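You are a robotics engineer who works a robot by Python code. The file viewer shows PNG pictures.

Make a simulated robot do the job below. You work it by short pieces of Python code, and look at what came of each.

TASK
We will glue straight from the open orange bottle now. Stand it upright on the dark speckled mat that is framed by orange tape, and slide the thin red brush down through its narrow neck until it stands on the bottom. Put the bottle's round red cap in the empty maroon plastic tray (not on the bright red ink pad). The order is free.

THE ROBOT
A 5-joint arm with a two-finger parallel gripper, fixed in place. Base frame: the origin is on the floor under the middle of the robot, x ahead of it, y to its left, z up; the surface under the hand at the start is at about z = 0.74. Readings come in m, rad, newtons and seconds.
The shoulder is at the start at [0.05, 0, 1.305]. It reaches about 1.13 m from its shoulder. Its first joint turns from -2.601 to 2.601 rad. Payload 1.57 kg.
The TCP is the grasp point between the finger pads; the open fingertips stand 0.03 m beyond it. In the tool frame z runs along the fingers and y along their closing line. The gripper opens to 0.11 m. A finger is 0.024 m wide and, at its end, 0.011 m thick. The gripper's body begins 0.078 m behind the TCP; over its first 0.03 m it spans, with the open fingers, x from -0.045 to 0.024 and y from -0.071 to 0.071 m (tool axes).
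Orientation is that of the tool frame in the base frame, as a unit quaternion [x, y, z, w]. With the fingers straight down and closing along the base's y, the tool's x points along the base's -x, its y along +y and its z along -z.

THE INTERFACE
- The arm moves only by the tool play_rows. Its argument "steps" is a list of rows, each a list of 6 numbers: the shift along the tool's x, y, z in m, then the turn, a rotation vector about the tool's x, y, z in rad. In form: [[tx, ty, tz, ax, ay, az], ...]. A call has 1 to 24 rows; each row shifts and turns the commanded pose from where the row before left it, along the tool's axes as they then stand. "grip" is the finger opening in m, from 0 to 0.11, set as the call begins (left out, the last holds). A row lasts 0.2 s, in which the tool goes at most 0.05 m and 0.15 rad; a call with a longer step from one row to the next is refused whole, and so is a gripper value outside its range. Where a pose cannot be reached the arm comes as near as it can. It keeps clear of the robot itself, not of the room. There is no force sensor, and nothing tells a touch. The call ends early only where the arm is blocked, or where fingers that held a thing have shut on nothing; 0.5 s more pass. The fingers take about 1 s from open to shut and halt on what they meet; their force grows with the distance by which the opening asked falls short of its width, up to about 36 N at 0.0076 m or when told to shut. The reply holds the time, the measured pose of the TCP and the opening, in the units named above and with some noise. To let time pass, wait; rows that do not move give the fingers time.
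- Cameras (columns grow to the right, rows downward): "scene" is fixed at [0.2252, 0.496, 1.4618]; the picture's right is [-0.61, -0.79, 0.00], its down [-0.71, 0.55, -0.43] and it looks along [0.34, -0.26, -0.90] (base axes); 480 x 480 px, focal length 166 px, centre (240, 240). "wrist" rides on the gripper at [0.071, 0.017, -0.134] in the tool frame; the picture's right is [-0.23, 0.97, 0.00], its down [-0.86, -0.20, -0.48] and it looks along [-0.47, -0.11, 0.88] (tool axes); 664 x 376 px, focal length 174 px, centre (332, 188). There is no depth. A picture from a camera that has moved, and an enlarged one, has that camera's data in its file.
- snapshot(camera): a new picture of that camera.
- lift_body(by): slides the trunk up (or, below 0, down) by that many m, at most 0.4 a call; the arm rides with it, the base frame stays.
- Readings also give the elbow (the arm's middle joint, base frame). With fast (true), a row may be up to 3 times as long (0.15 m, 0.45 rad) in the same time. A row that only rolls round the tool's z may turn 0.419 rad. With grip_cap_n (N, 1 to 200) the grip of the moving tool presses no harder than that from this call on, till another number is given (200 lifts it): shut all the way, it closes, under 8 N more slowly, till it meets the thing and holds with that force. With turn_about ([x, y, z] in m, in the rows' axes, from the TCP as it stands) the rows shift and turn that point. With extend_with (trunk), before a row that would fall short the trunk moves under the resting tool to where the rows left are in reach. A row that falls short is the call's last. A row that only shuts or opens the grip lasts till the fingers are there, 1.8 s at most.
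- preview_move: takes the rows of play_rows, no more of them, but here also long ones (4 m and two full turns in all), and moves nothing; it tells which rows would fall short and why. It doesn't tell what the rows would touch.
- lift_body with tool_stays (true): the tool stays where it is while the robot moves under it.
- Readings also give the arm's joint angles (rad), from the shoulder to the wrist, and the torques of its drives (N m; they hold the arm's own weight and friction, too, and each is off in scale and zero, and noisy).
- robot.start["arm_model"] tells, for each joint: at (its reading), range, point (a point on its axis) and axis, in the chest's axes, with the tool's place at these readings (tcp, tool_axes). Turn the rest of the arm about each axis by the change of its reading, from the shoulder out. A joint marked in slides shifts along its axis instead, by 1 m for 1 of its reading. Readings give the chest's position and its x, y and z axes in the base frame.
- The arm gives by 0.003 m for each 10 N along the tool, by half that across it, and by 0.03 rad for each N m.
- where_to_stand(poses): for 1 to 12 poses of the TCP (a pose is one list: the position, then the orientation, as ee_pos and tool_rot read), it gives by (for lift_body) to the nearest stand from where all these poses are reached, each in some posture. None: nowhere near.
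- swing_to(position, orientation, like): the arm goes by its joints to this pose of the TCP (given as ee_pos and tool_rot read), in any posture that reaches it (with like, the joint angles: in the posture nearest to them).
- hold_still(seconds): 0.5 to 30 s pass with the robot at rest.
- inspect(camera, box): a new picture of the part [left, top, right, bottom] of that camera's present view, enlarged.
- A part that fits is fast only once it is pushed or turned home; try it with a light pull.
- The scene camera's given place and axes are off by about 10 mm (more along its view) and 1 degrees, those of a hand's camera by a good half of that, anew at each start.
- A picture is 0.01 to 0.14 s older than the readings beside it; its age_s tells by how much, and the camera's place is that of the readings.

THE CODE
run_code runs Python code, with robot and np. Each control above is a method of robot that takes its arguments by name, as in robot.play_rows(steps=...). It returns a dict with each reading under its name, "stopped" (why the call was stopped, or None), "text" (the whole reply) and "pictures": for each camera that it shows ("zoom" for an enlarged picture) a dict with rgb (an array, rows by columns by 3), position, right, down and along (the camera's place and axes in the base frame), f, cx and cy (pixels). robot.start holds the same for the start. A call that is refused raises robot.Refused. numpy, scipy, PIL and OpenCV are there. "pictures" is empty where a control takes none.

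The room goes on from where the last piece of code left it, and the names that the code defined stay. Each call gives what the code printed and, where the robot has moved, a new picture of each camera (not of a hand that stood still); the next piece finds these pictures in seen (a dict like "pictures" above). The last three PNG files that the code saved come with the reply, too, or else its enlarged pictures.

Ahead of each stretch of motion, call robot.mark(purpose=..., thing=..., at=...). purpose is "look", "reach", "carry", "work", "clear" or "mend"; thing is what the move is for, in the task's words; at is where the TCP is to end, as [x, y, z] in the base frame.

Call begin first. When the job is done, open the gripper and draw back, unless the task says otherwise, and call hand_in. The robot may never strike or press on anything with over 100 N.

Request:
begin()

```text
The code runs in /workdir/runs/start0.
time_s: 0.0
ee_pos: [0.6767, 0.0727, 1.0661]
tool_rot: [0.0, 1.0, 0.0, 0.001]
opening: 0.11
joint angles: [-0.117, 0.0, 0.0, 0.11, 0.0, -1.571, 0.115]
joint torques: [-0.06, -0.04, 0.04, 0.02, 0.0, 0.01, 0.0]
elbow: [0.5778, 0.0607, 1.3056]
trunk travel left (down, up): [-0.8, 0.17]
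chest position: [-0.0008, -0.0006, 1.3047]
chest axes: [[1.0, 0.0, 0.0001], [0.0, 1.0, 0.0], [-0.0001, 0.0, 1.0]]
at 0 s; pictures: scene, wrist
```

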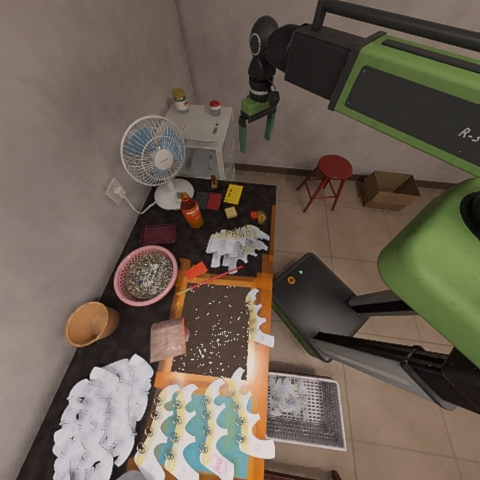

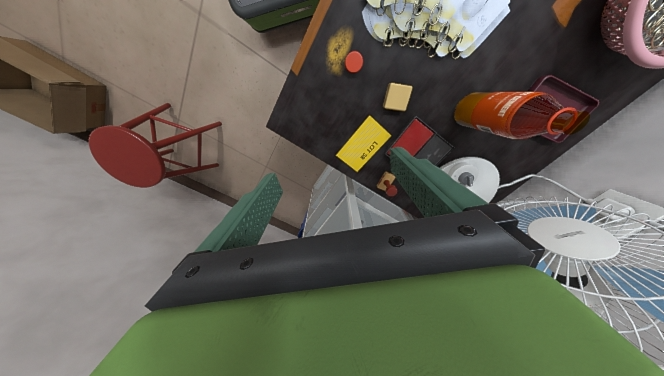

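```python
import json
s=robot.start
for k,v in s.items():
    if k=='pictures':
        for c,p in v.items():
            print(c,{a:(b if a!='rgb' else b.shape) for a,b in p.items()})
    else: print(k,v)
r=robot.inspect(camera='scene',box=[130,160,290,320])
r=robot.inspect(camera='scene',box=[140,250,290,400])
r=robot.inspect(camera='wrist',box=[420,40,620,190])
```

```text
stopped None
text time_s: 0.0
ee_pos: [0.6767, 0.0727, 1.0661]
tool_rot: [0.0, 1.0, 0.0, 0.001]
opening: 0.11
joint angles: [-0.117, 0.0, 0.0, 0.11, 0.0, -1.571, 0.115]
joint torques: [-0.06, -0.04, 0.04, 0.02, 0.0, 0.01, 0.0]
elbow: [0.5778, 0.0607, 1.3056]
trunk travel left (down, up): [-0.8, 0.17]
chest position: [-0.0008, -0.0006, 1.3047]
chest axes: [[1.0, 0.0, 0.0001], [0.0, 1.0, 0.0], [-0.0001, 0.0, 1.0]]
time_s 0.0
ee_pos [0.6767, 0.0727, 1.0661]
tool_rot [0.0, 1.0, 0.0, 0.001]
opening 0.11
joint angles [-0.117, 0.0, 0.0, 0.11, 0.0, -1.571, 0.115]
joint torques [-0.06, -0.04, 0.04, 0.02, 0.0, 0.01, 0.0]
elbow [0.5778, 0.0607, 1.3056]
trunk travel left (down, up) [-0.8, 0.17]
chest position [-0.0008, -0.0006, 1.3047]
chest axes [[1.0, 0.0, 0.0001], [0.0, 1.0, 0.0], [-0.0001, 0.0, 1.0]]
scene {'position': array([0.2252, 0.496 , 1.4618]), 'right': array([-0.6148, -0.7886,  0.    ]), 'down': array([-0.7117,  0.5549, -0.4308]), 'along': array([ 0.3397, -0.2649, -0.9025]), 'f': 166.3, 'cx': 240.0, 'cy': 240.0, 'age_s': 0.061, 'rgb': (480, 480, 3)}
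wrist {'position': array([0.6055, 0.0892, 1.2028]), 'right': array([2.280e-01, 9.737e-01, 2.000e-04]), 'down': array([ 0.8552, -0.2003,  0.4781]), 'along': array([ 0.4656, -0.1088, -0.8783]), 'f': 173.8, 'cx': 332.0, 'cy': 188.0, 'age_s': 0.053, 'rgb': (376, 664, 3)}
arm_model {'at': [-0.11606, 0.0, 0.0, 0.11065, 0.0, -1.5708, 0.11606], 'range': [[-2.56563, 2.56563], [0.0, 0.0], [0.0, 0.0], [0.0, 0.38397], [-2.86234, 2.86234], [-2.00713, 2.00713], [-3.00197, 3.00197]], 'point': [[0.0501, 0.0, -0.1099], [0.0501, 0.0, 0.0001], [0.4474, 0.0463, 0.0001], [0.5772, 0.0615, 0.0001], [0.5772, 0.0615, 0.0001], [0.6766, 0.073, 0.0001], [0.6766, 0.073, -0.0649]], 'axis': [[-0.0001, 0.0, -1.0], [0.0, 0.0, 0.0], [0.0, 0.0, 0.0], [0.9933, 0.1159, -0.0001], [0.9933, 0.1159, -0.0001], [0.1159, -0.9933, 0.0001], [-0.0001, -0.0001, -1.0]], 'slides': [False, False, False, True, False, False, False], 'tcp': [0.6765, 0.073, -0.2379], 'tool_axes': [[-1.0, -0.0001, 0.0001], [-0.0001, 1.0, -0.0001], [-0.0001, -0.0001, -1.0]]}
at 0 s; pictures: 002_zoom.png, 003_zoom.png, 004_zoom.png
```

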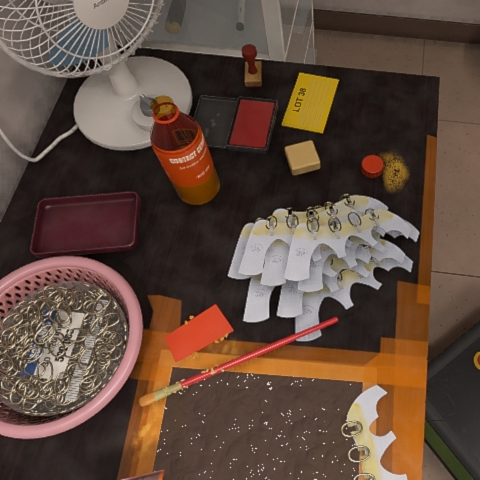

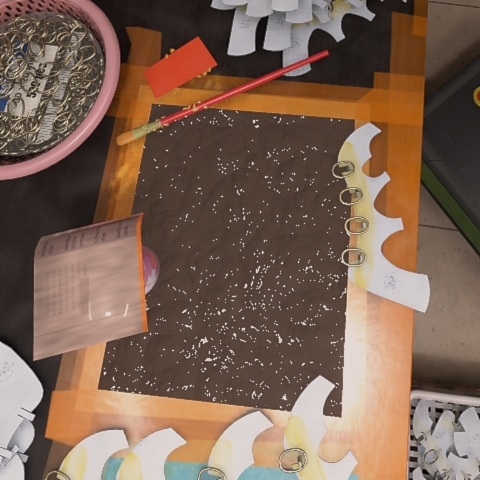

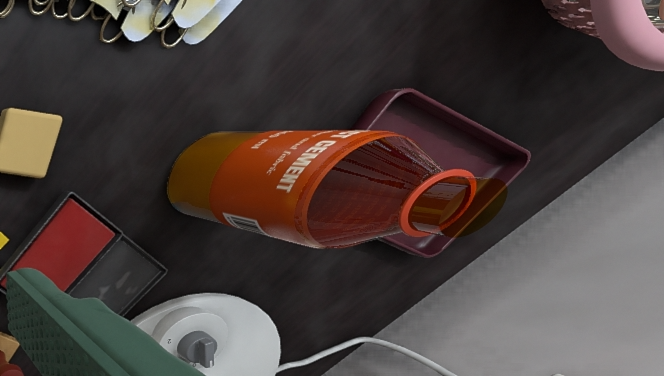

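```python
from PIL import Image
import cv2
from scipy.spatial.transform import Rotation as Rot
def ray(p,u,v):
    d=p['along']+p['right']*(u-p['cx'])/p['f']+p['down']*(v-p['cy'])/p['f']
    return np.array(p['position']),d/np.linalg.norm(d)
def onz(p,u,v,z):
    o,d=ray(p,u,v); return o+d*(z-o[2])/d[2]
def proj(p,X):
    d=np.array(X)-p['position']; w=d@p['along']
    return np.array([p['cx']+p['f']*(d@p['right'])/w,p['cy']+p['f']*(d@p['down'])/w])
def tri(rs):
    A=np.zeros((3,3));b=np.zeros(3)
    for o,d in rs:
        M=np.eye(3)-np.outer(d,d);A+=M;b+=M@o
    X=np.linalg.solve(A,b)
    return X,[float(np.linalg.norm(np.cross(X-o,d))) for o,d in rs]
Z={}
def zoom(name,cam,box):
    r=robot.inspect(camera=cam,box=box); p=r['pictures']['zoom']; Z[name]=p
    print(name,{a:(b if a!='rgb' else b.shape) for a,b in p.items()})
    return p
S0=robot.start['pictures']['scene'];W0=robot.start['pictures']['wrist']
zoom('sb','scene',[160,175,230,245]);
zoom('sbr','scene',[170,240,250,320]);
zoom('sc','scene',[200,170,280,250]);
print([m for m in dir(robot) if not m.startswith('_')])
```

```text
sb {'position': array([0.2252, 0.496 , 1.4618]), 'right': array([-0.6148, -0.7886,  0.    ]), 'down': array([-0.7117,  0.5549, -0.4308]), 'along': array([ 0.3397, -0.2649, -0.9025]), 'f': 1140.3, 'cx': 548.6, 'cy': 445.7, 'age_s': 0.061, 'rgb': (480, 480, 3)}
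sbr {'position': array([0.2252, 0.496 , 1.4618]), 'right': array([-0.6148, -0.7886,  0.    ]), 'down': array([-0.7117,  0.5549, -0.4308]), 'along': array([ 0.3397, -0.2649, -0.9025]), 'f': 997.8, 'cx': 420.0, 'cy': 0.0, 'age_s': 0.061, 'rgb': (480, 480, 3)}
sc {'position': array([0.2252, 0.496 , 1.4618]), 'right': array([-0.6148, -0.7886,  0.    ]), 'down': array([-0.7117,  0.5549, -0.4308]), 'along': array([ 0.3397, -0.2649, -0.9025]), 'f': 997.8, 'cx': 240.0, 'cy': 420.0, 'age_s': 0.061, 'rgb': (480, 480, 3)}
['Refused', 'start']
at 0 s; pictures: 005_zoom.png, 006_zoom.png, 007_zoom.png
```

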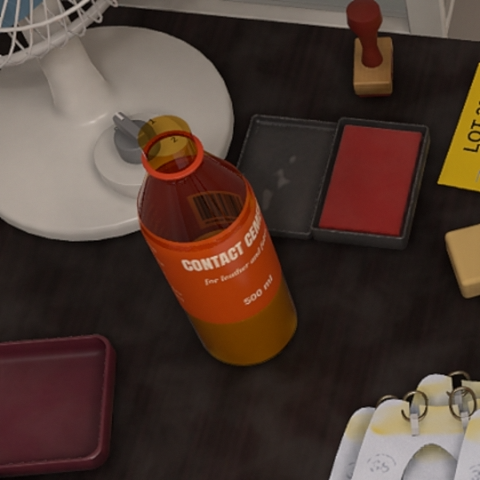

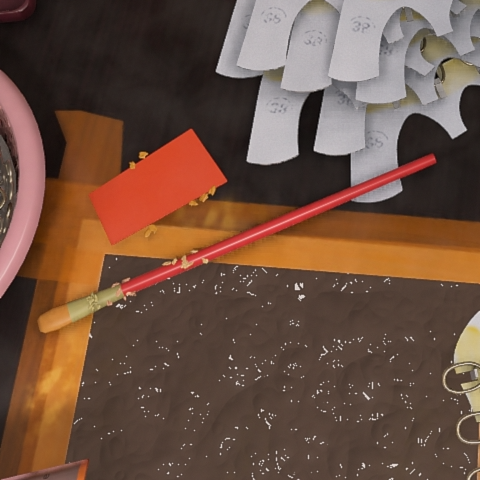

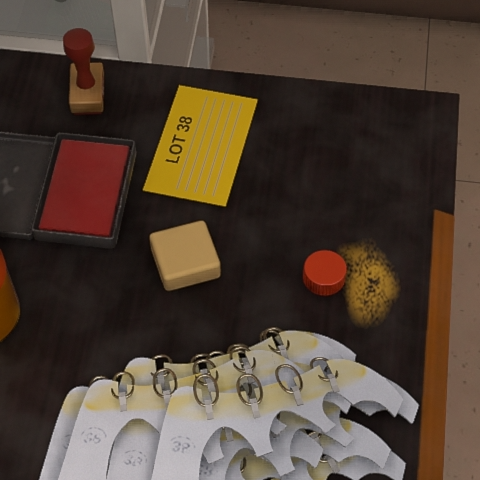

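```python
zoom('wb','wrist',[510,85,620,155]);
zoom('wc','wrist',[310,35,430,125]);
zoom('wt','wrist',[250,90,460,210]);
```

```text
wb {'position': array([0.6055, 0.0892, 1.2028]), 'right': array([2.280e-01, 9.737e-01, 2.000e-04]), 'down': array([ 0.8552, -0.2003,  0.4781]), 'along': array([ 0.4656, -0.1088, -0.8783]), 'f': 933.8, 'cx': -919.5, 'cy': 553.3, 'age_s': 0.053, 'rgb': (376, 664, 3)}
wc {'position': array([0.6055, 0.0892, 1.2028]), 'right': array([2.280e-01, 9.737e-01, 2.000e-04]), 'down': array([ 0.8552, -0.2003,  0.4781]), 'along': array([ 0.4656, -0.1088, -0.8783]), 'f': 726.3, 'cx': 173.2, 'cy': 639.2, 'age_s': 0.053, 'rgb': (376, 664, 3)}
wt {'position': array([0.6055, 0.0892, 1.2028]), 'right': array([2.280e-01, 9.737e-01, 2.000e-04]), 'down': array([ 0.8552, -0.2003,  0.4781]), 'along': array([ 0.4656, -0.1088, -0.8783]), 'f': 544.7, 'cx': 259.9, 'cy': 307.1, 'age_s': 0.053, 'rgb': (376, 664, 3)}
at 0 s; pictures: 008_zoom.png, 009_zoom.png, 010_zoom.png
```

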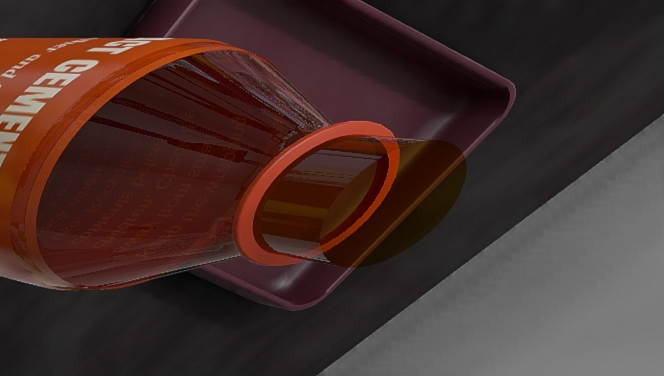

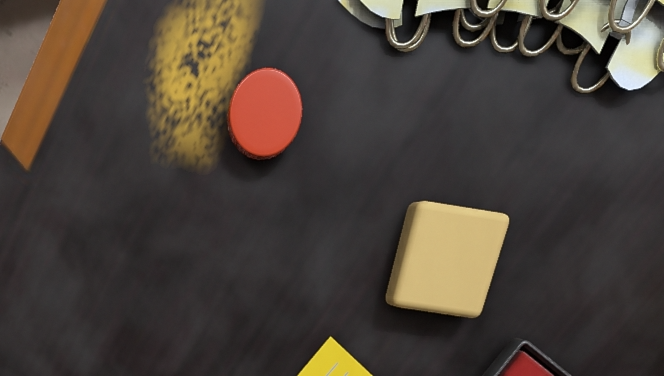

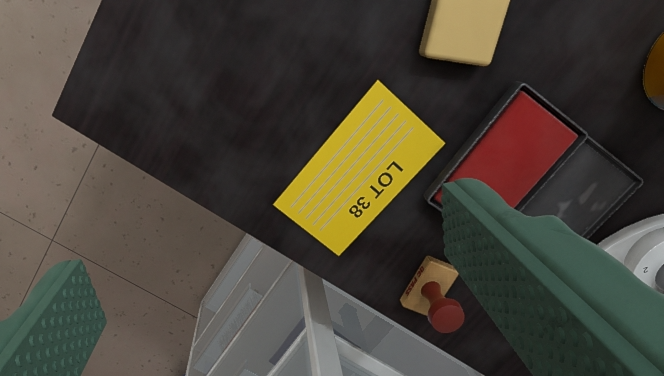

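```python
np.set_printoptions(precision=4,suppress=True)
pairs={'tablecorner':(('sc',459,94),('wt',52,116)),
'card1':(('sc',179,86),('wt',339,256)),
'card2':(('sc',257.5,99),('wt',273.5,204)),
'card3':(('sc',225.5,206),('wt',378,80)),
'card4':(('sc',143,190),('wt',445.5,143)),
'cap':(('sc',325,268),('wc',266,112)),
'stamp':(('sc',78,41),('wt',447,317)),
'ring':(('sb',172,155),('wb',318,193)),
'mouth':(('sb',164,136),('wb',393,203)),
'tape':(('sc',434,210),('wc',27,169)),
}
for k,(a,b) in pairs.items():
    ra=ray(Z[a[0]],*a[1:]);rb=ray(Z[b[0]],*b[1:])
    print(k,*tri([ra,rb]),onz(Z[a[0]],*a[1:],0.74),onz(Z[b[0]],*b[1:],0.74))
for k,uv in {'brush tip':(39,325),'ferr':(70,312),'ferr end':(122,290),'brush end':(435,160),'mat corner':(105,254)}.items():
    print(k,onz(Z['sbr'],*uv,0.745))
for k,uv in {'mat1':(187.5,282.5),'mat2':(251,287),'mat3':(247,380),'mat4':(171,372),'tray1':(143,226),'tray2':(177,224),'tray3':(176,243),'tray4':(140,246),'bottle':(196,221)}.items():
    print(k,onz(S0,*uv,0.742))
```

```text
tablecorner [ 0.6406 -0.0928  0.7379] [0.00032289685656885727, 0.0003228968565690973] [ 0.6396 -0.0908  0.74  ] [ 0.6402 -0.0923  0.74  ]
card1 [0.813  0.1139 0.7406] [0.002146364135524719, 0.0021463641355251154] [0.8111 0.1129 0.74  ] [0.8153 0.115  0.74  ]
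card2 [0.7513 0.0664 0.7431] [0.001258898863661584, 0.0012588988636618938] [0.7523 0.064  0.74  ] [0.7533 0.067  0.74  ]
card3 [0.6713 0.167  0.744 ] [0.0020957479750546362, 0.002095747975054719] [0.6718 0.1641 0.74  ] [0.6736 0.169  0.74  ]
card4 [0.7312 0.2146 0.7445] [0.0026515958536879308, 0.002651595853687878] [0.7316 0.2119 0.74  ] [0.7348 0.2175 0.74  ]
cap [0.5588 0.1467 0.7584] [0.0013173335750036304, 0.001317333575003717] [0.5665 0.1367 0.74  ] [0.5579 0.15   0.74  ]
stamp [0.8564 0.1887 0.8083] [0.002598979828157698, 0.0025989798281579666] [0.9186 0.1564 0.74  ] [0.9033 0.2074 0.74  ]
ring [0.7107 0.4    0.9367] [0.0044458148924475275, 0.004445814892447814] [0.8846 0.3631 0.74  ] [0.7962 0.6375 0.74  ]
mouth [0.7108 0.3997 0.953 ] [0.00456814127799851, 0.004568141277998401] [0.9055 0.3585 0.74  ] [0.8091 0.6735 0.74  ]
tape [0.5535 0.0212 0.7414] [2.990265185727586e-05, 2.9902651857336053e-05] [0.5541 0.0203 0.74  ] [0.5533 0.021  0.74  ]
brush tip [0.4607 0.6451 0.745 ]
ferr [0.4552 0.624  0.745 ]
ferr end [0.4459 0.588  0.745 ]
brush end [0.3848 0.3575 0.745 ]
mat corner [0.4749 0.5847 0.745 ]
mat1 [0.4754 0.5855 0.742 ]
mat2 [0.294  0.3834 0.742 ]
mat3 [0.0629 0.5922 0.742 ]
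mat4 [0.2425 0.7868 0.742 ]
tray1 [0.8552 0.6193 0.742 ]
tray2 [0.7611 0.4797 0.742 ]
tray3 [0.6708 0.5344 0.742 ]
tray4 [0.7613 0.6758 0.742 ]
bottle [0.7176 0.3951 0.742 ]
at 0 s; pictures: none, as the robot has not moved
```

```python
def ortho(p,z,x0,x1,y0,y1,res,grid=0.1):
    # image: up = +x, left = +y
    xs=np.arange(x1,x0,-res);ys=np.arange(y1,y0,-res)
    X,Y=np.meshgrid(xs,ys,indexing='ij')
    D=np.stack([X,Y,np.full_like(X,z)],-1)-p['position']
    w=D@p['along']
    u=p['cx']+p['f']*(D@p['right'])/w-0.5;v=p['cy']+p['f']*(D@p['down'])/w-0.5
    u[w<=0]=-10
    im=cv2.remap(np.ascontiguousarray(p['rgb']),u.astype('f4'),v.astype('f4'),cv2.INTER_CUBIC)
    if grid:
        for x in np.arange(np.ceil(x0/grid)*grid,x1,grid):
            r=int(round((x1-x)/res));cv2.line(im,(0,r),(im.shape[1],r),(0,200,255),1);cv2.putText(im,'x%.2f'%x,(2,r-2),0,0.4,(255,255,0),1)
        for y in np.arange(np.ceil(y0/grid)*grid,y1,grid):
            c=int(round((y1-y)/res));cv2.line(im,(c,0),(c,im.shape[0]),(0,200,255),1);cv2.putText(im,'y%.2f'%y,(c+2,12),0,0.4,(255,255,0),1)
    return im
p=zoom('stable','scene',[80,150,320,390])
Image.fromarray(ortho(p,0.74,-0.05,1.15,-0.2,1.0,0.00125)).save('map.png')
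p=zoom('sfan','scene',[105,100,225,220]);Image.fromarray(p['rgb']).save('sfan.png')
p=zoom('shand','scene',[190,5,350,165]);Image.fromarray(p['rgb']).resize((960,960),Image.BICUBIC).save('shand.png')
print(tri([ray(S0,163,159),ray(W0,570,237)]))
print(robot.preview_move(steps=[[0.118,0.074,0.2,0,0,0]])['text'])
print(robot.preview_move(steps=[[0,0,0.02,0,0,0]]*10)['text'])
```

```text
stable {'position': array([0.2252, 0.496 , 1.4618]), 'right': array([-0.6148, -0.7886,  0.    ]), 'down': array([-0.7117,  0.5549, -0.4308]), 'along': array([ 0.3397, -0.2649, -0.9025]), 'f': 332.6, 'cx': 320.0, 'cy': 180.0, 'age_s': 0.061, 'rgb': (480, 480, 3)}
sfan {'position': array([0.2252, 0.496 , 1.4618]), 'right': array([-0.6148, -0.7886,  0.    ]), 'down': array([-0.7117,  0.5549, -0.4308]), 'along': array([ 0.3397, -0.2649, -0.9025]), 'f': 665.2, 'cx': 540.0, 'cy': 560.0, 'age_s': 0.061, 'rgb': (480, 480, 3)}
shand {'position': array([0.2252, 0.496 , 1.4618]), 'right': array([-0.6148, -0.7886,  0.    ]), 'down': array([-0.7117,  0.5549, -0.4308]), 'along': array([ 0.3397, -0.2649, -0.9025]), 'f': 498.9, 'cx': 150.0, 'cy': 705.0, 'age_s': 0.061, 'rgb': (480, 480, 3)}
(array([0.8616, 0.3849, 1.0119]), [0.00331273949328112, 0.0033127394932814394])
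would fall short: row 1 (row 1: the arm can't take that pose from this posture; short by 0.242 m and 0.0 rad; the last pose is in reach with the trunk moved by -0.2 m; with extend_with the robot looks for a place from which the rows are in reach)
would fall short: row 1, 2, 3, 4, 5, 6, 7, 8, 9, 10 (row 1: the arm can't take that pose from this posture; short by 0.02 m and 0.0 rad; the last pose is in reach with the trunk moved by -0.2 m; with extend_with the robot looks for a place from which the rows are in reach)
at 0 s; pictures: scene, wrist, map.png, sfan.png, shand.png
```

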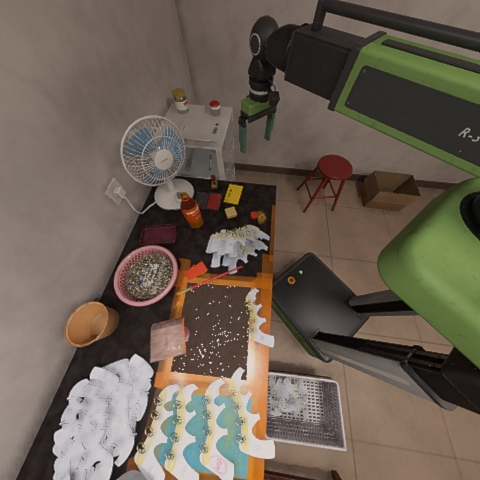

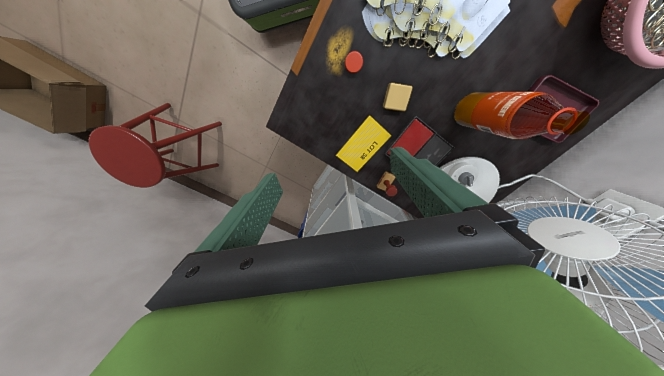

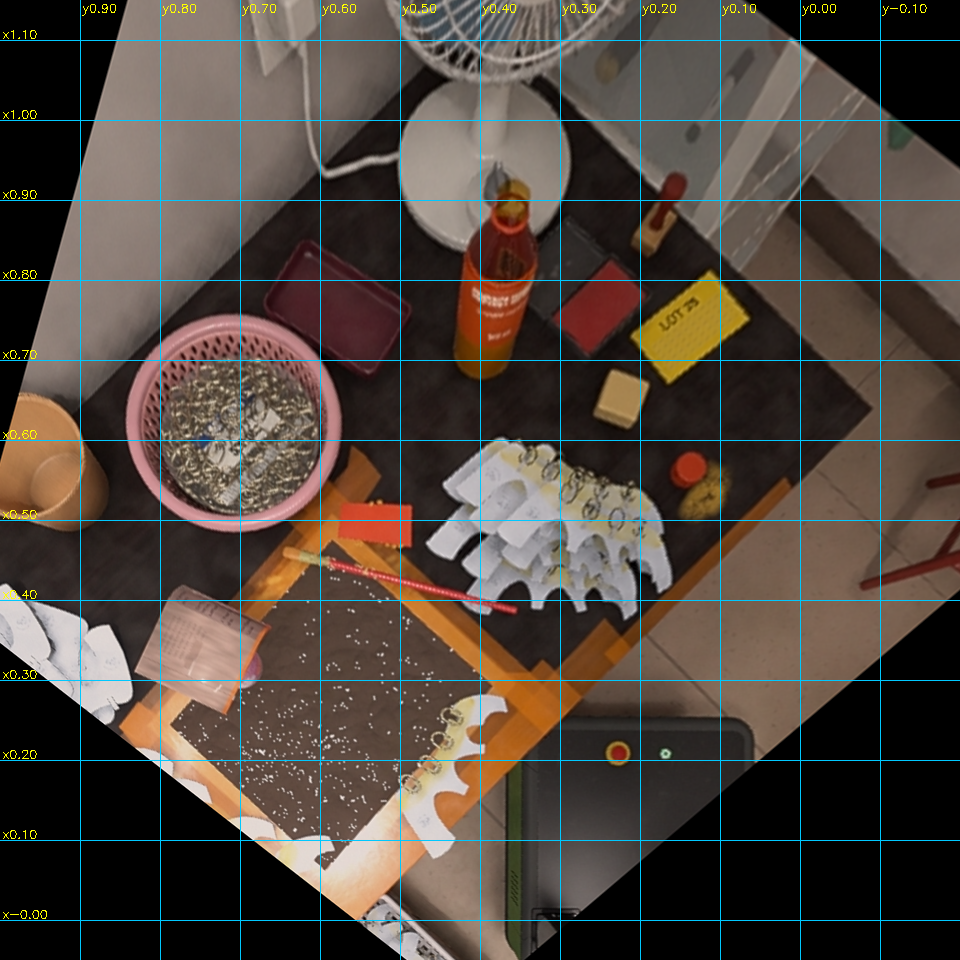

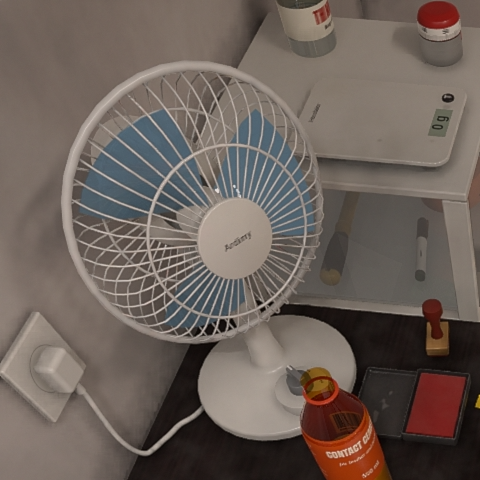

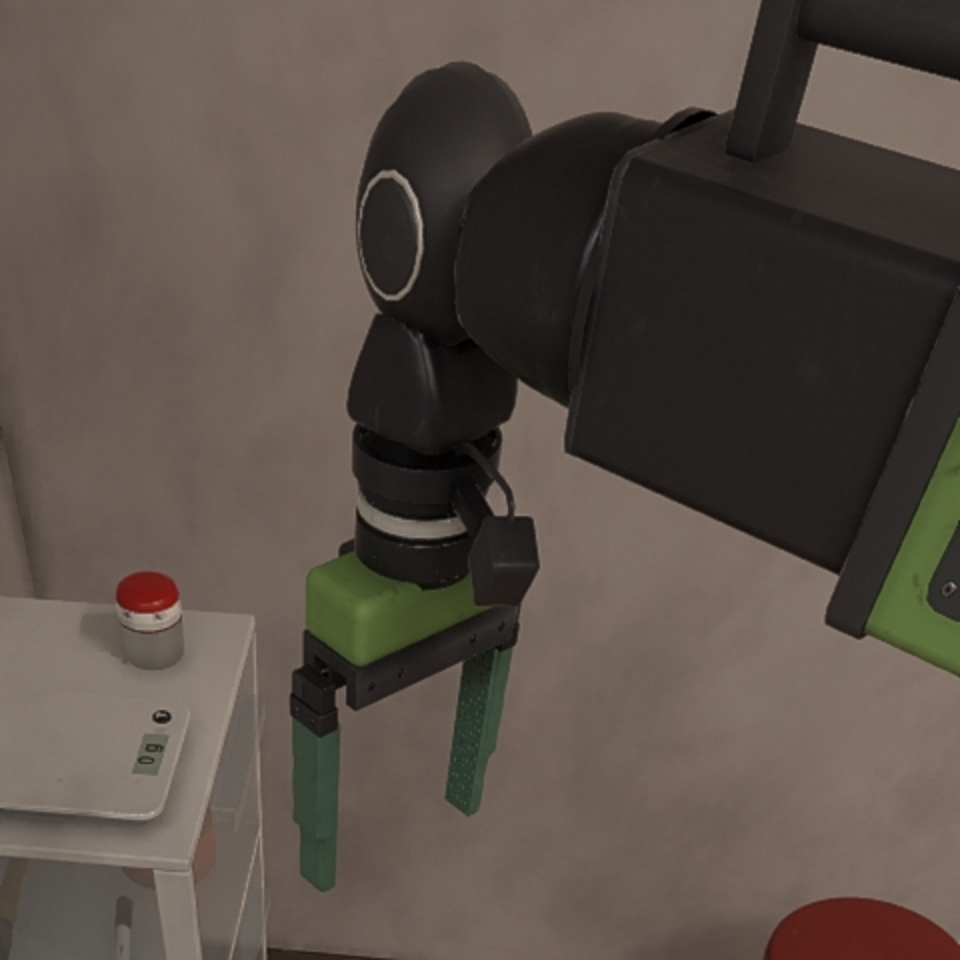

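```python
p=Z['shand']
ax=np.array([0.9933,0.1159,0]);nrm=np.array([-0.1159,0.9933,0]);sh=np.array([0.0493,-0.0006,1.3048])
for w in (0.05,0.06,0.07,0.08,0.09):
    out=[]
    for uv in [(630,160),(568,448),(830,625),(865,635)]:
        o,d=ray(p,uv[0]/2,uv[1]/2); t=(w-(o-sh)@nrm)/(d@nrm); X=o+t*d
        out.append(np.array([(X-sh)@ax,X[2]-1.305]))
    for uv in [(368,41),(329,108),(480,178),(480,66)]:
        o,d=ray(S0,*uv); t=(w-(o-sh)@nrm)/(d@nrm); X=o+t*d
        out.append(np.array([(X-sh)@ax,X[2]-1.305]))
    print(w,*out)
# predicted finger tips
for sy in (1,-1):
    print(proj(p,[0.6767,0.0727+sy*0.0605,1.0661-0.03])*2)
print(proj(p,[0.6767,0.0727,1.305])*2)
p=zoom('sobj','scene',[135,305,205,375]);Image.fromarray(p['rgb']).resize((960,960),Image.BICUBIC).save('a.png')
p=zoom('sbask','scene',[105,215,195,305]);Image.fromarray(p['rgb']).resize((960,960),Image.BICUBIC).save('b.png')
p=zoom('sbody','scene',[260,160,480,420]);Image.fromarray(p['rgb']).resize((960,960),Image.BICUBIC).save('c.png')
```

```text
0.05 [0.5116 0.0416] [ 0.5147 -0.0297] [ 0.3898 -0.0453] [ 0.3764 -0.0437] [0.373  0.0551] [ 0.3895 -0.043 ] [ 0.1062 -0.0435] [0.225 0.061]
0.06 [0.505  0.0443] [ 0.508  -0.0253] [ 0.3861 -0.0405] [ 0.373  -0.0389] [0.3697 0.0575] [ 0.3858 -0.0383] [ 0.1092 -0.0388] [0.2252 0.0632]
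0.07 [0.4984 0.047 ] [ 0.5013 -0.0209] [ 0.3824 -0.0357] [ 0.3696 -0.0342] [0.3663 0.0599] [ 0.382  -0.0335] [ 0.1122 -0.034 ] [0.2254 0.0655]
0.08 [0.4917 0.0498] [ 0.4946 -0.0165] [ 0.3787 -0.031 ] [ 0.3662 -0.0295] [0.363  0.0623] [ 0.3783 -0.0288] [ 0.1152 -0.0293] [0.2256 0.0678]
0.09 [0.4851 0.0525] [ 0.488 -0.012] [ 0.3749 -0.0262] [ 0.3628 -0.0247] [0.3597 0.0647] [ 0.3746 -0.0241] [ 0.1181 -0.0245] [0.2257 0.07  ]
[313.4188 875.7946]
[455.7902 800.8805]
[437.8523 212.0276]
sobj {'position': array([0.2252, 0.496 , 1.4618]), 'right': array([-0.6148, -0.7886,  0.    ]), 'down': array([-0.7117,  0.5549, -0.4308]), 'along': array([ 0.3397, -0.2649, -0.9025]), 'f': 1140.3, 'cx': 720.0, 'cy': -445.7, 'age_s': 0.061, 'rgb': (480, 480, 3)}
sbask {'position': array([0.2252, 0.496 , 1.4618]), 'right': array([-0.6148, -0.7886,  0.    ]), 'down': array([-0.7117,  0.5549, -0.4308]), 'along': array([ 0.3397, -0.2649, -0.9025]), 'f': 886.9, 'cx': 720.0, 'cy': 133.3, 'age_s': 0.061, 'rgb': (480, 480, 3)}
sbody {'position': array([0.2252, 0.496 , 1.4618]), 'right': array([-0.6148, -0.7886,  0.    ]), 'down': array([-0.7117,  0.5549, -0.4308]), 'along': array([ 0.3397, -0.2649, -0.9025]), 'f': 307.0, 'cx': 36.9, 'cy': 147.7, 'age_s': 0.061, 'rgb': (480, 480, 3)}
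at 0 s; pictures: a.png, b.png, c.png
```

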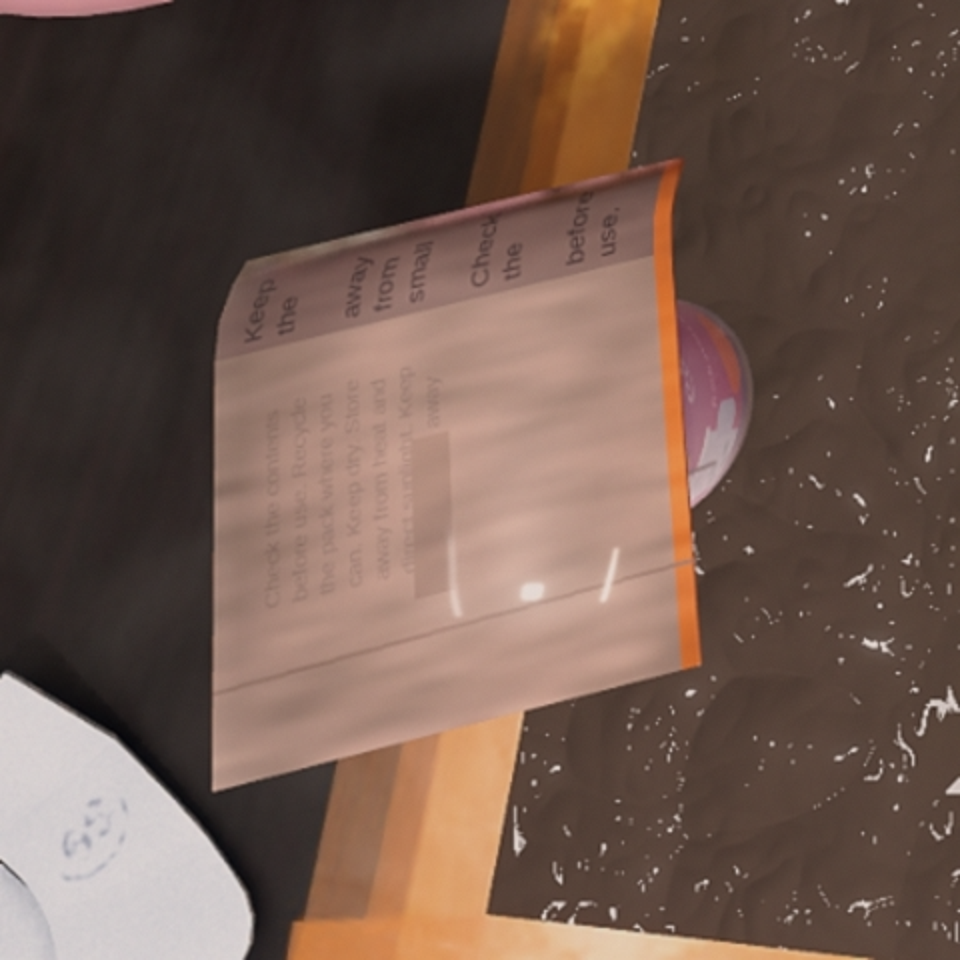

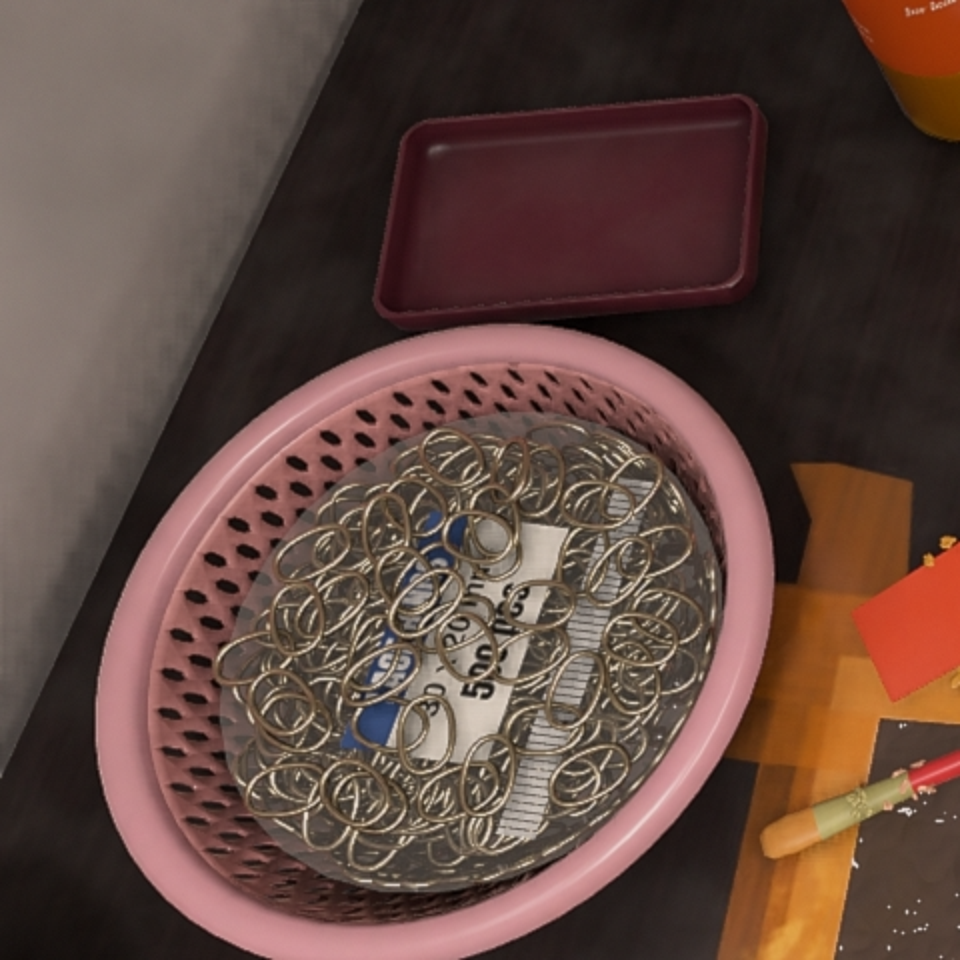

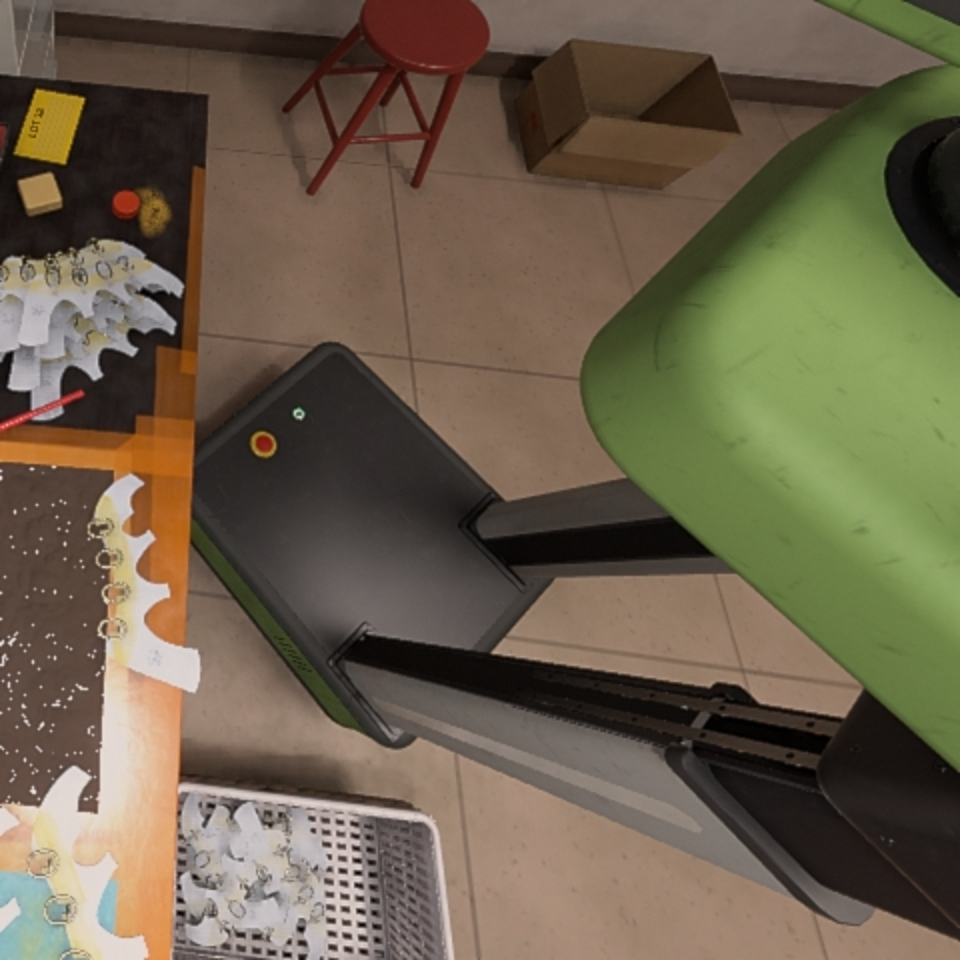

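```python
import time
def mosaic(cam,box,k):
    W,H=(480,480) if cam=='scene' else (664,376)
    bw,bh=W//k,H//k
    l,t,r,b=box
    nx=int(np.ceil((r-l)/bw));ny=int(np.ceil((b-t)/bh))
    l=min(l,W-nx*bw);t=min(t,H-ny*bh)
    im=np.zeros((ny*H,nx*W,3),'u1');ps=[]
    for j in range(ny):
        for i in range(nx):
            p=robot.inspect(camera=cam,box=[l+i*bw,t+j*bh,l+(i+1)*bw,t+(j+1)*bh])['pictures']['zoom']
            im[j*H:(j+1)*H,i*W:(i+1)*W]=p['rgb'];ps.append(p)
    q=dict(ps[0]);q['rgb']=im
    for key in ('position','right','down','along'): q[key]=np.mean([p[key] for p in ps],0)
    return q
t0=time.time()
M={}
M['s0']=mosaic('scene',[80,160,320,400],6)
M['w0']=mosaic('wrist',[0,0,664,282],4)
print(time.time()-t0,{a:(b if a!='rgb' else b.shape) for a,b in M['w0'].items()})
for i in range(3):
    r=robot.snapshot(camera='wrist');print(r.keys(),r['text'],r['pictures']['wrist']['position'])
Image.fromarray(M['w0']['rgb']).save('a.png')
Image.fromarray(M['s0']['rgb']).save('b.png')
```

```text
11.078245878219604 {'position': array([0.6055, 0.0892, 1.2028]), 'right': array([0.228 , 0.9737, 0.0002]), 'down': array([ 0.8552, -0.2003,  0.4781]), 'along': array([ 0.4656, -0.1088, -0.8783]), 'f': 695.4, 'cx': 1328.0, 'cy': 752.0, 'age_s': 0.053, 'rgb': (1128, 2656, 3)}
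dict_keys(['stopped', 'text', 'taken', 'pictures']) taken [0.6055 0.0892 1.2028]
dict_keys(['stopped', 'text', 'taken', 'pictures']) taken [0.6055 0.0892 1.2028]
dict_keys(['stopped', 'text', 'taken', 'pictures']) taken [0.6055 0.0892 1.2028]
at 0 s; pictures: b.png
```

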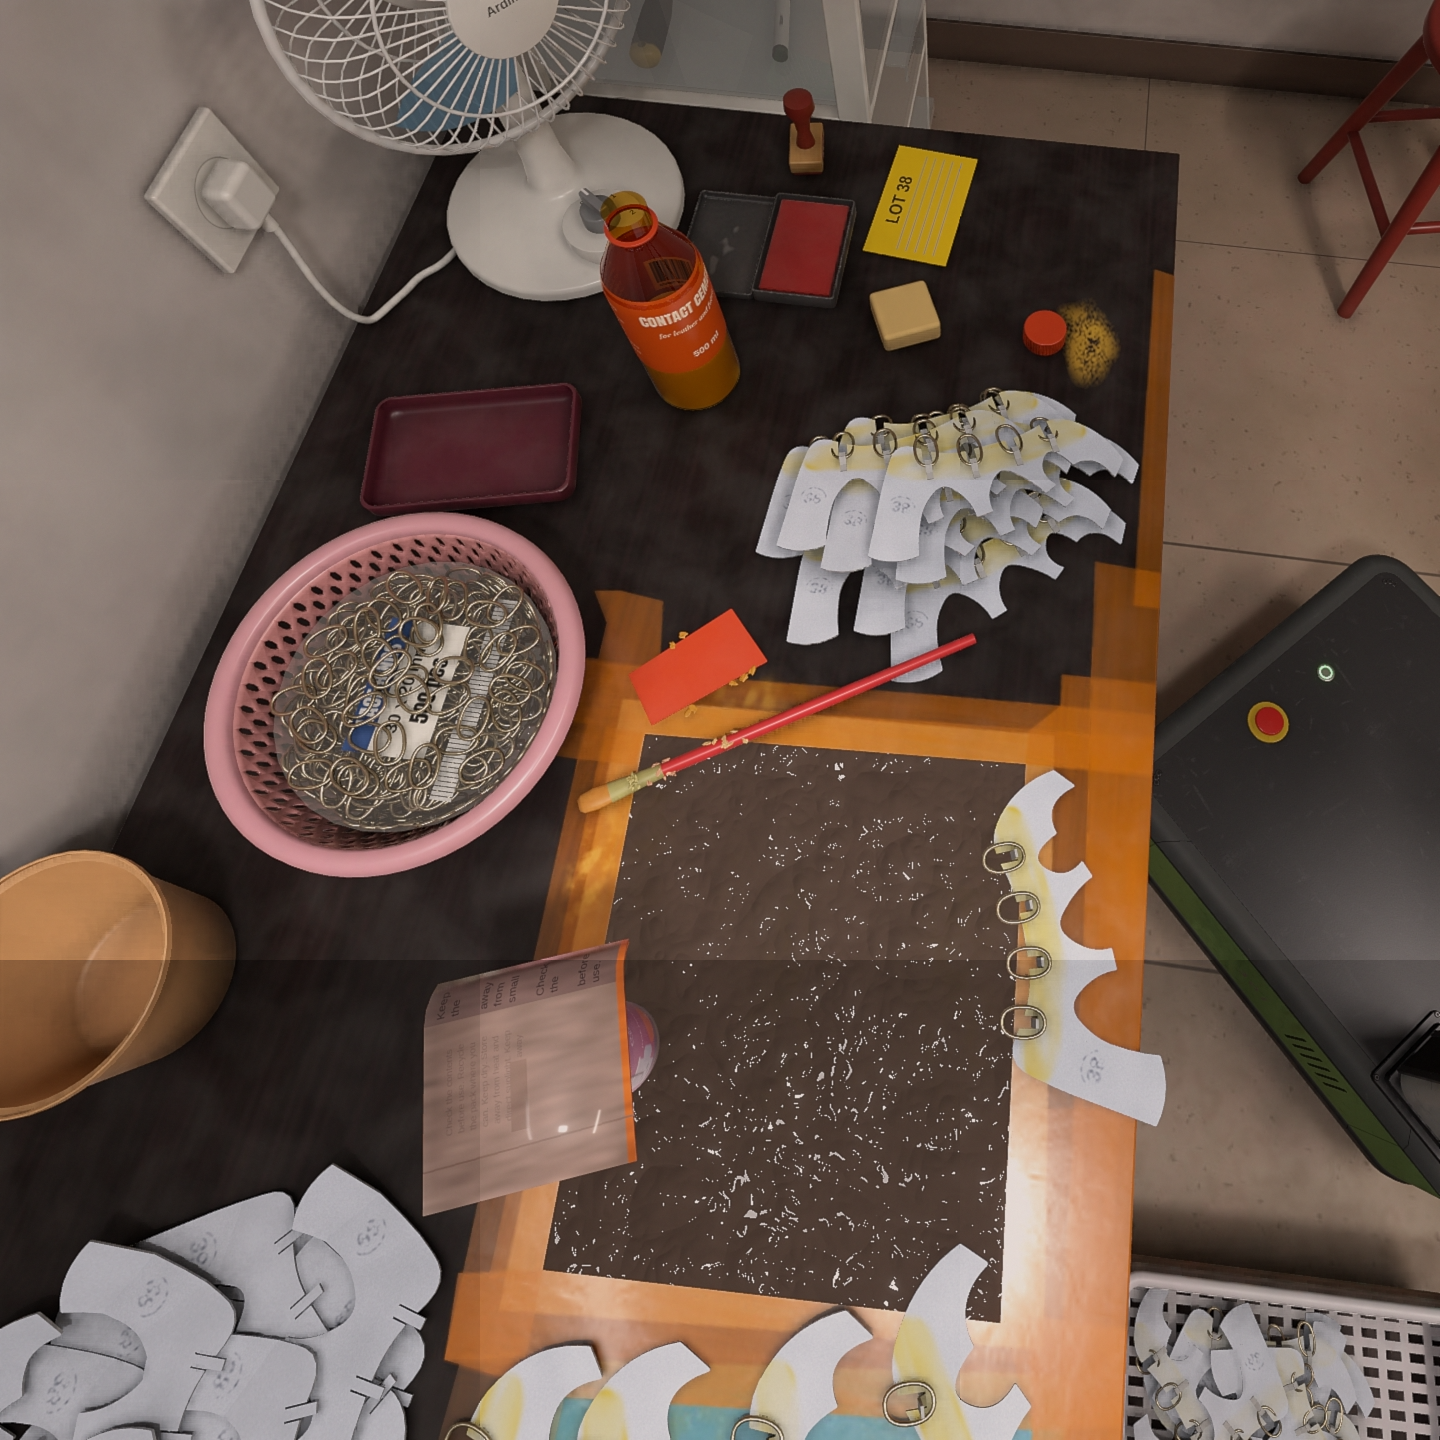

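View /workdir/runs/start0/a.png

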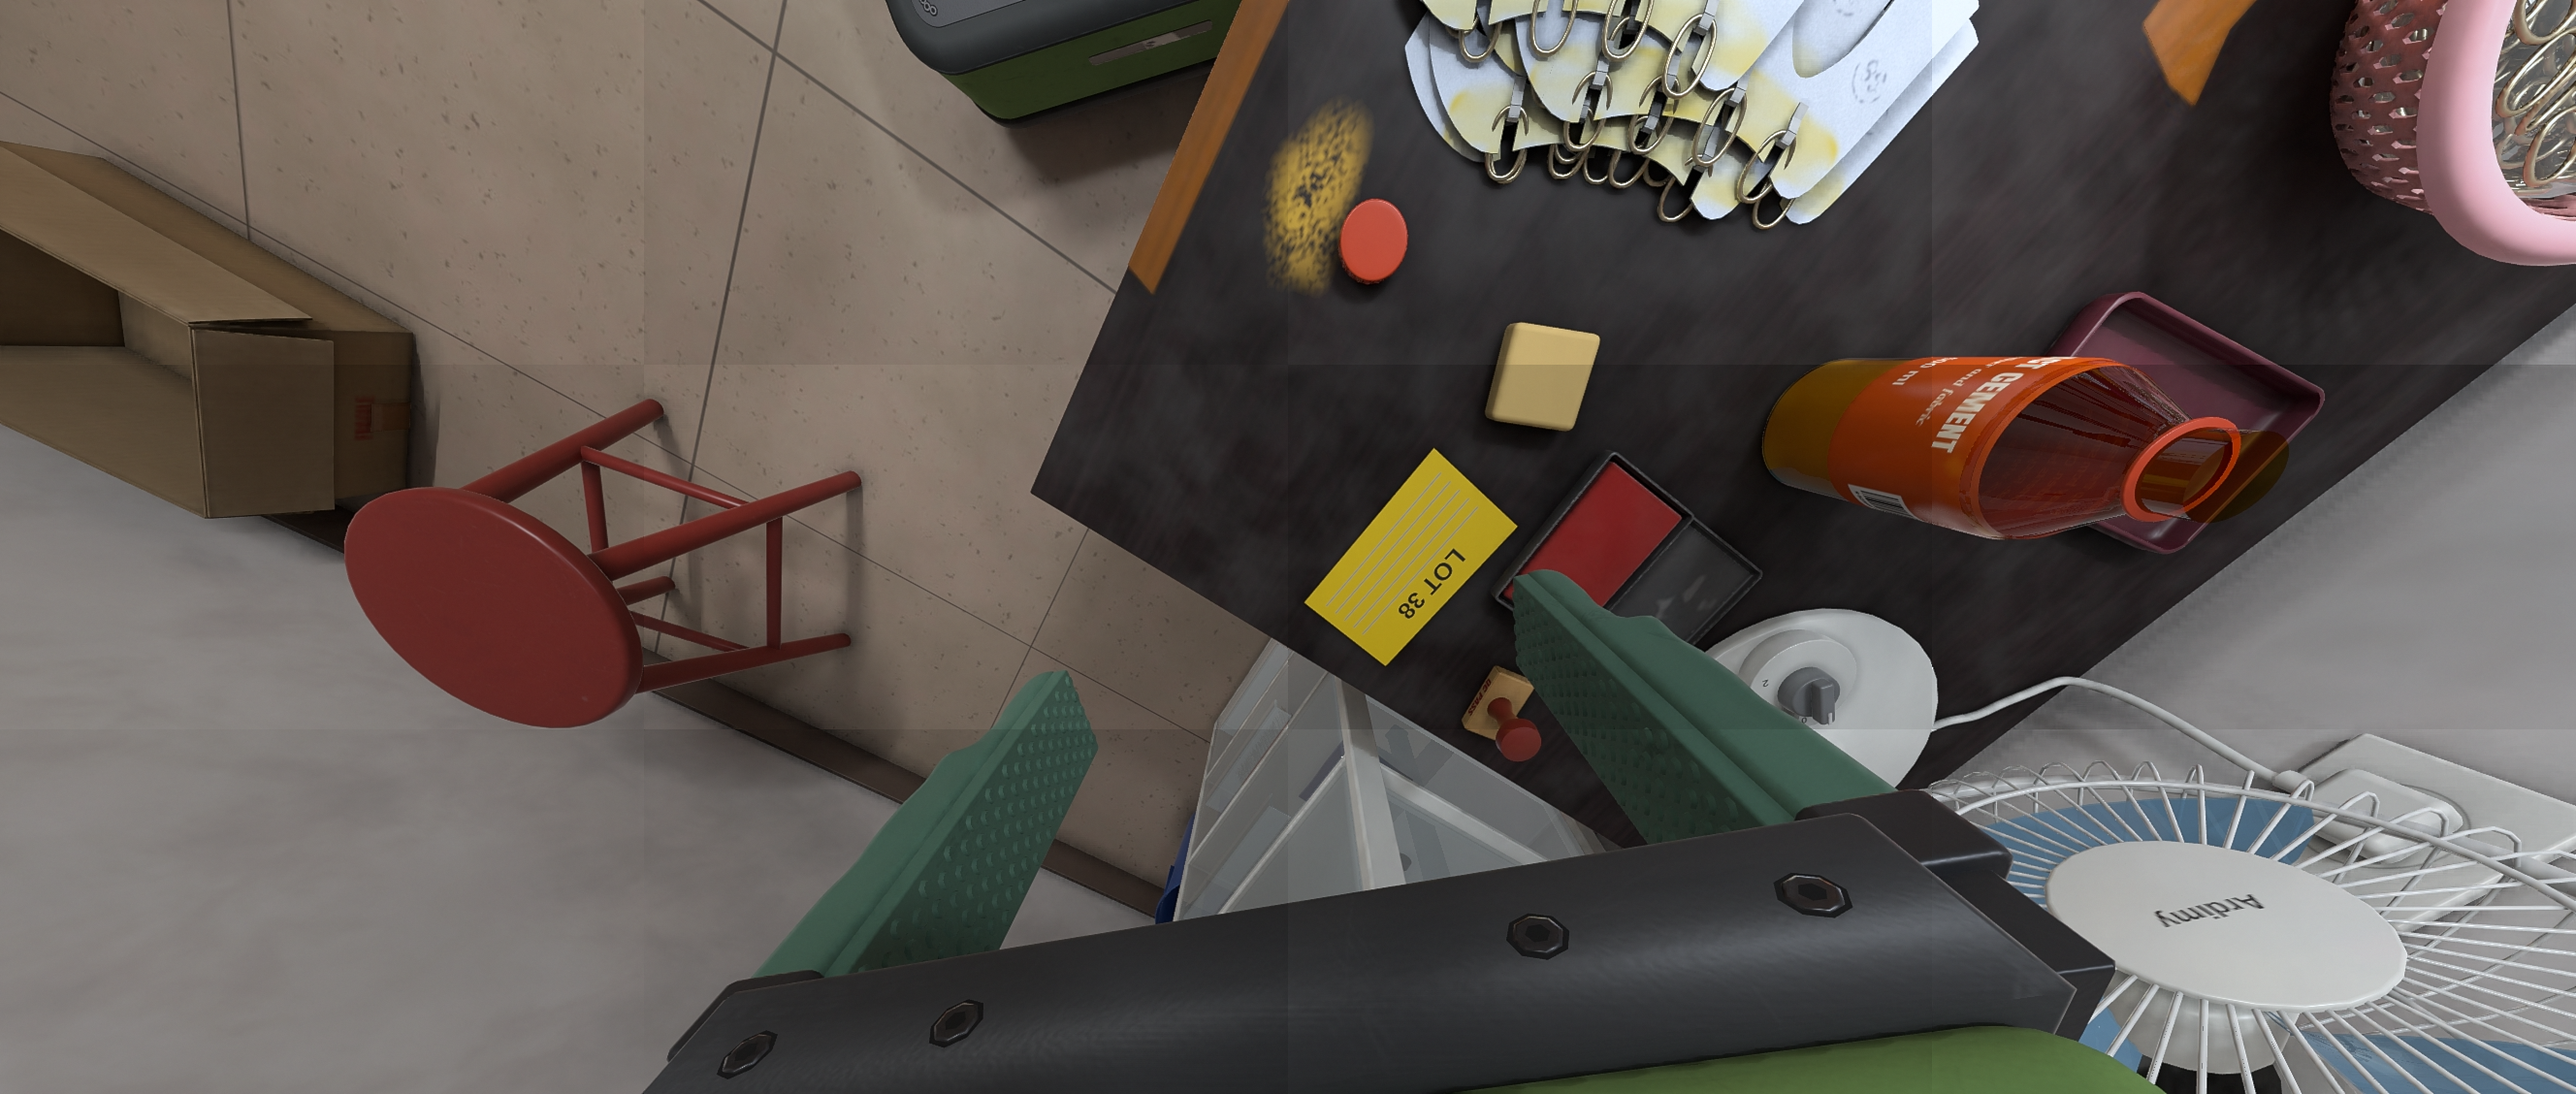

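```python
AM=robot.start['arm_model']
cur=robot.start
LOG=[]
def upd(r,show=True):
    global cur
    cur=r;LOG.append({k:v for k,v in r.items() if k!='pictures'})
    if show: print('t',r['time_s'],'pos',r['ee_pos'],'rot',r['tool_rot'],'open',r['opening'],'q',r['joint angles'],'tq',r['joint torques'],'chest',r['chest position'],'stopped',r['stopped'])
    return r
def pose(): return np.array(cur['ee_pos']),Rot.from_quat(cur['tool_rot'])
RD=Rot.from_quat([0,1,0,0])
def down(yaw): return Rot.from_euler('z',yaw,degrees=True)*RD
def rows_of(poses,start=None):
    p,R=start if start is not None else pose();rows=[]
    for p2,R2 in poses:
        rows.append([float(v) for v in np.r_[R.inv().apply(p2-p),(R.inv()*R2).as_rotvec()]]);p,R=p2,R2
    return rows
def ease(n):
    t=np.arange(1,n+1)/n
    return 0.5*t+0.5*(3*t**2-2*t**3)
def line(p2,R2,vs=0.04,vr=0.12,nmin=2,start=None):
    p,R=start if start is not None else pose();p2=np.array(p2,float);rv=(R.inv()*R2).as_rotvec()
    n=max(nmin,int(np.ceil(1.25*max(np.linalg.norm(p2-p)/vs,np.linalg.norm(rv)/vr))))
    return [(p+(p2-p)*s,R*Rot.from_rotvec(rv*s)) for s in ease(n)]
def fk(q,chest):
    p=np.array(AM['tcp']);R=np.array(AM['tool_axes']).T
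    for i in (6,5,4,3,0):
        d=q[i]-AM['at'][i];a=np.array(AM['axis'][i]);a=a/np.linalg.norm(a);c=np.array(AM['point'][i])
        if AM['slides'][i]: p=p+a*d
        else:
            Q=Rot.from_rotvec(a*d).as_matrix();p=c+Q@(p-c);R=Q@R
    return p+np.array(chest),Rot.from_matrix(R)
rows=rows_of(line([0.559,0.147,cur['ee_pos'][2]],down(-35)))
print(len(rows),robot.preview_move(steps=rows)['text'])
robot.mark(purpose='reach',thing="the bottle's round red cap",at=[0.559,0.147,0.775])
upd(robot.play_rows(steps=rows,grip=0.066))
print(fk(cur['joint angles'],cur['chest position'])[0])
M['w1']=mosaic('wrist',[0,0,664,282],4);M['w1']['rd']=LOG[-1];M['w0']['rd']={k:v for k,v in robot.start.items() if k!='pictures'}
M['s1']=mosaic('scene',[200,60,360,220],6);M['s1']['rd']=LOG[-1]
```

```text
7 every row is in reach
t 2.1 pos [0.5582, 0.1462, 1.0668] rot [0.301, 0.954, 0.0, -0.002] open 0.0666 q [-0.279, 0.0, 0.0, 0.009, 0.002, -1.574, 0.892] tq [-0.02, -0.04, 0.05, -0.11, 0.07, -0.07, -0.04] chest [-0.0009, -0.0005, 1.3047] stopped None
[0.5569 0.1455 1.0668]
at 2 s; pictures: scene, wrist, 059_zoom.png, 060_zoom.png, 061_zoom.png
```

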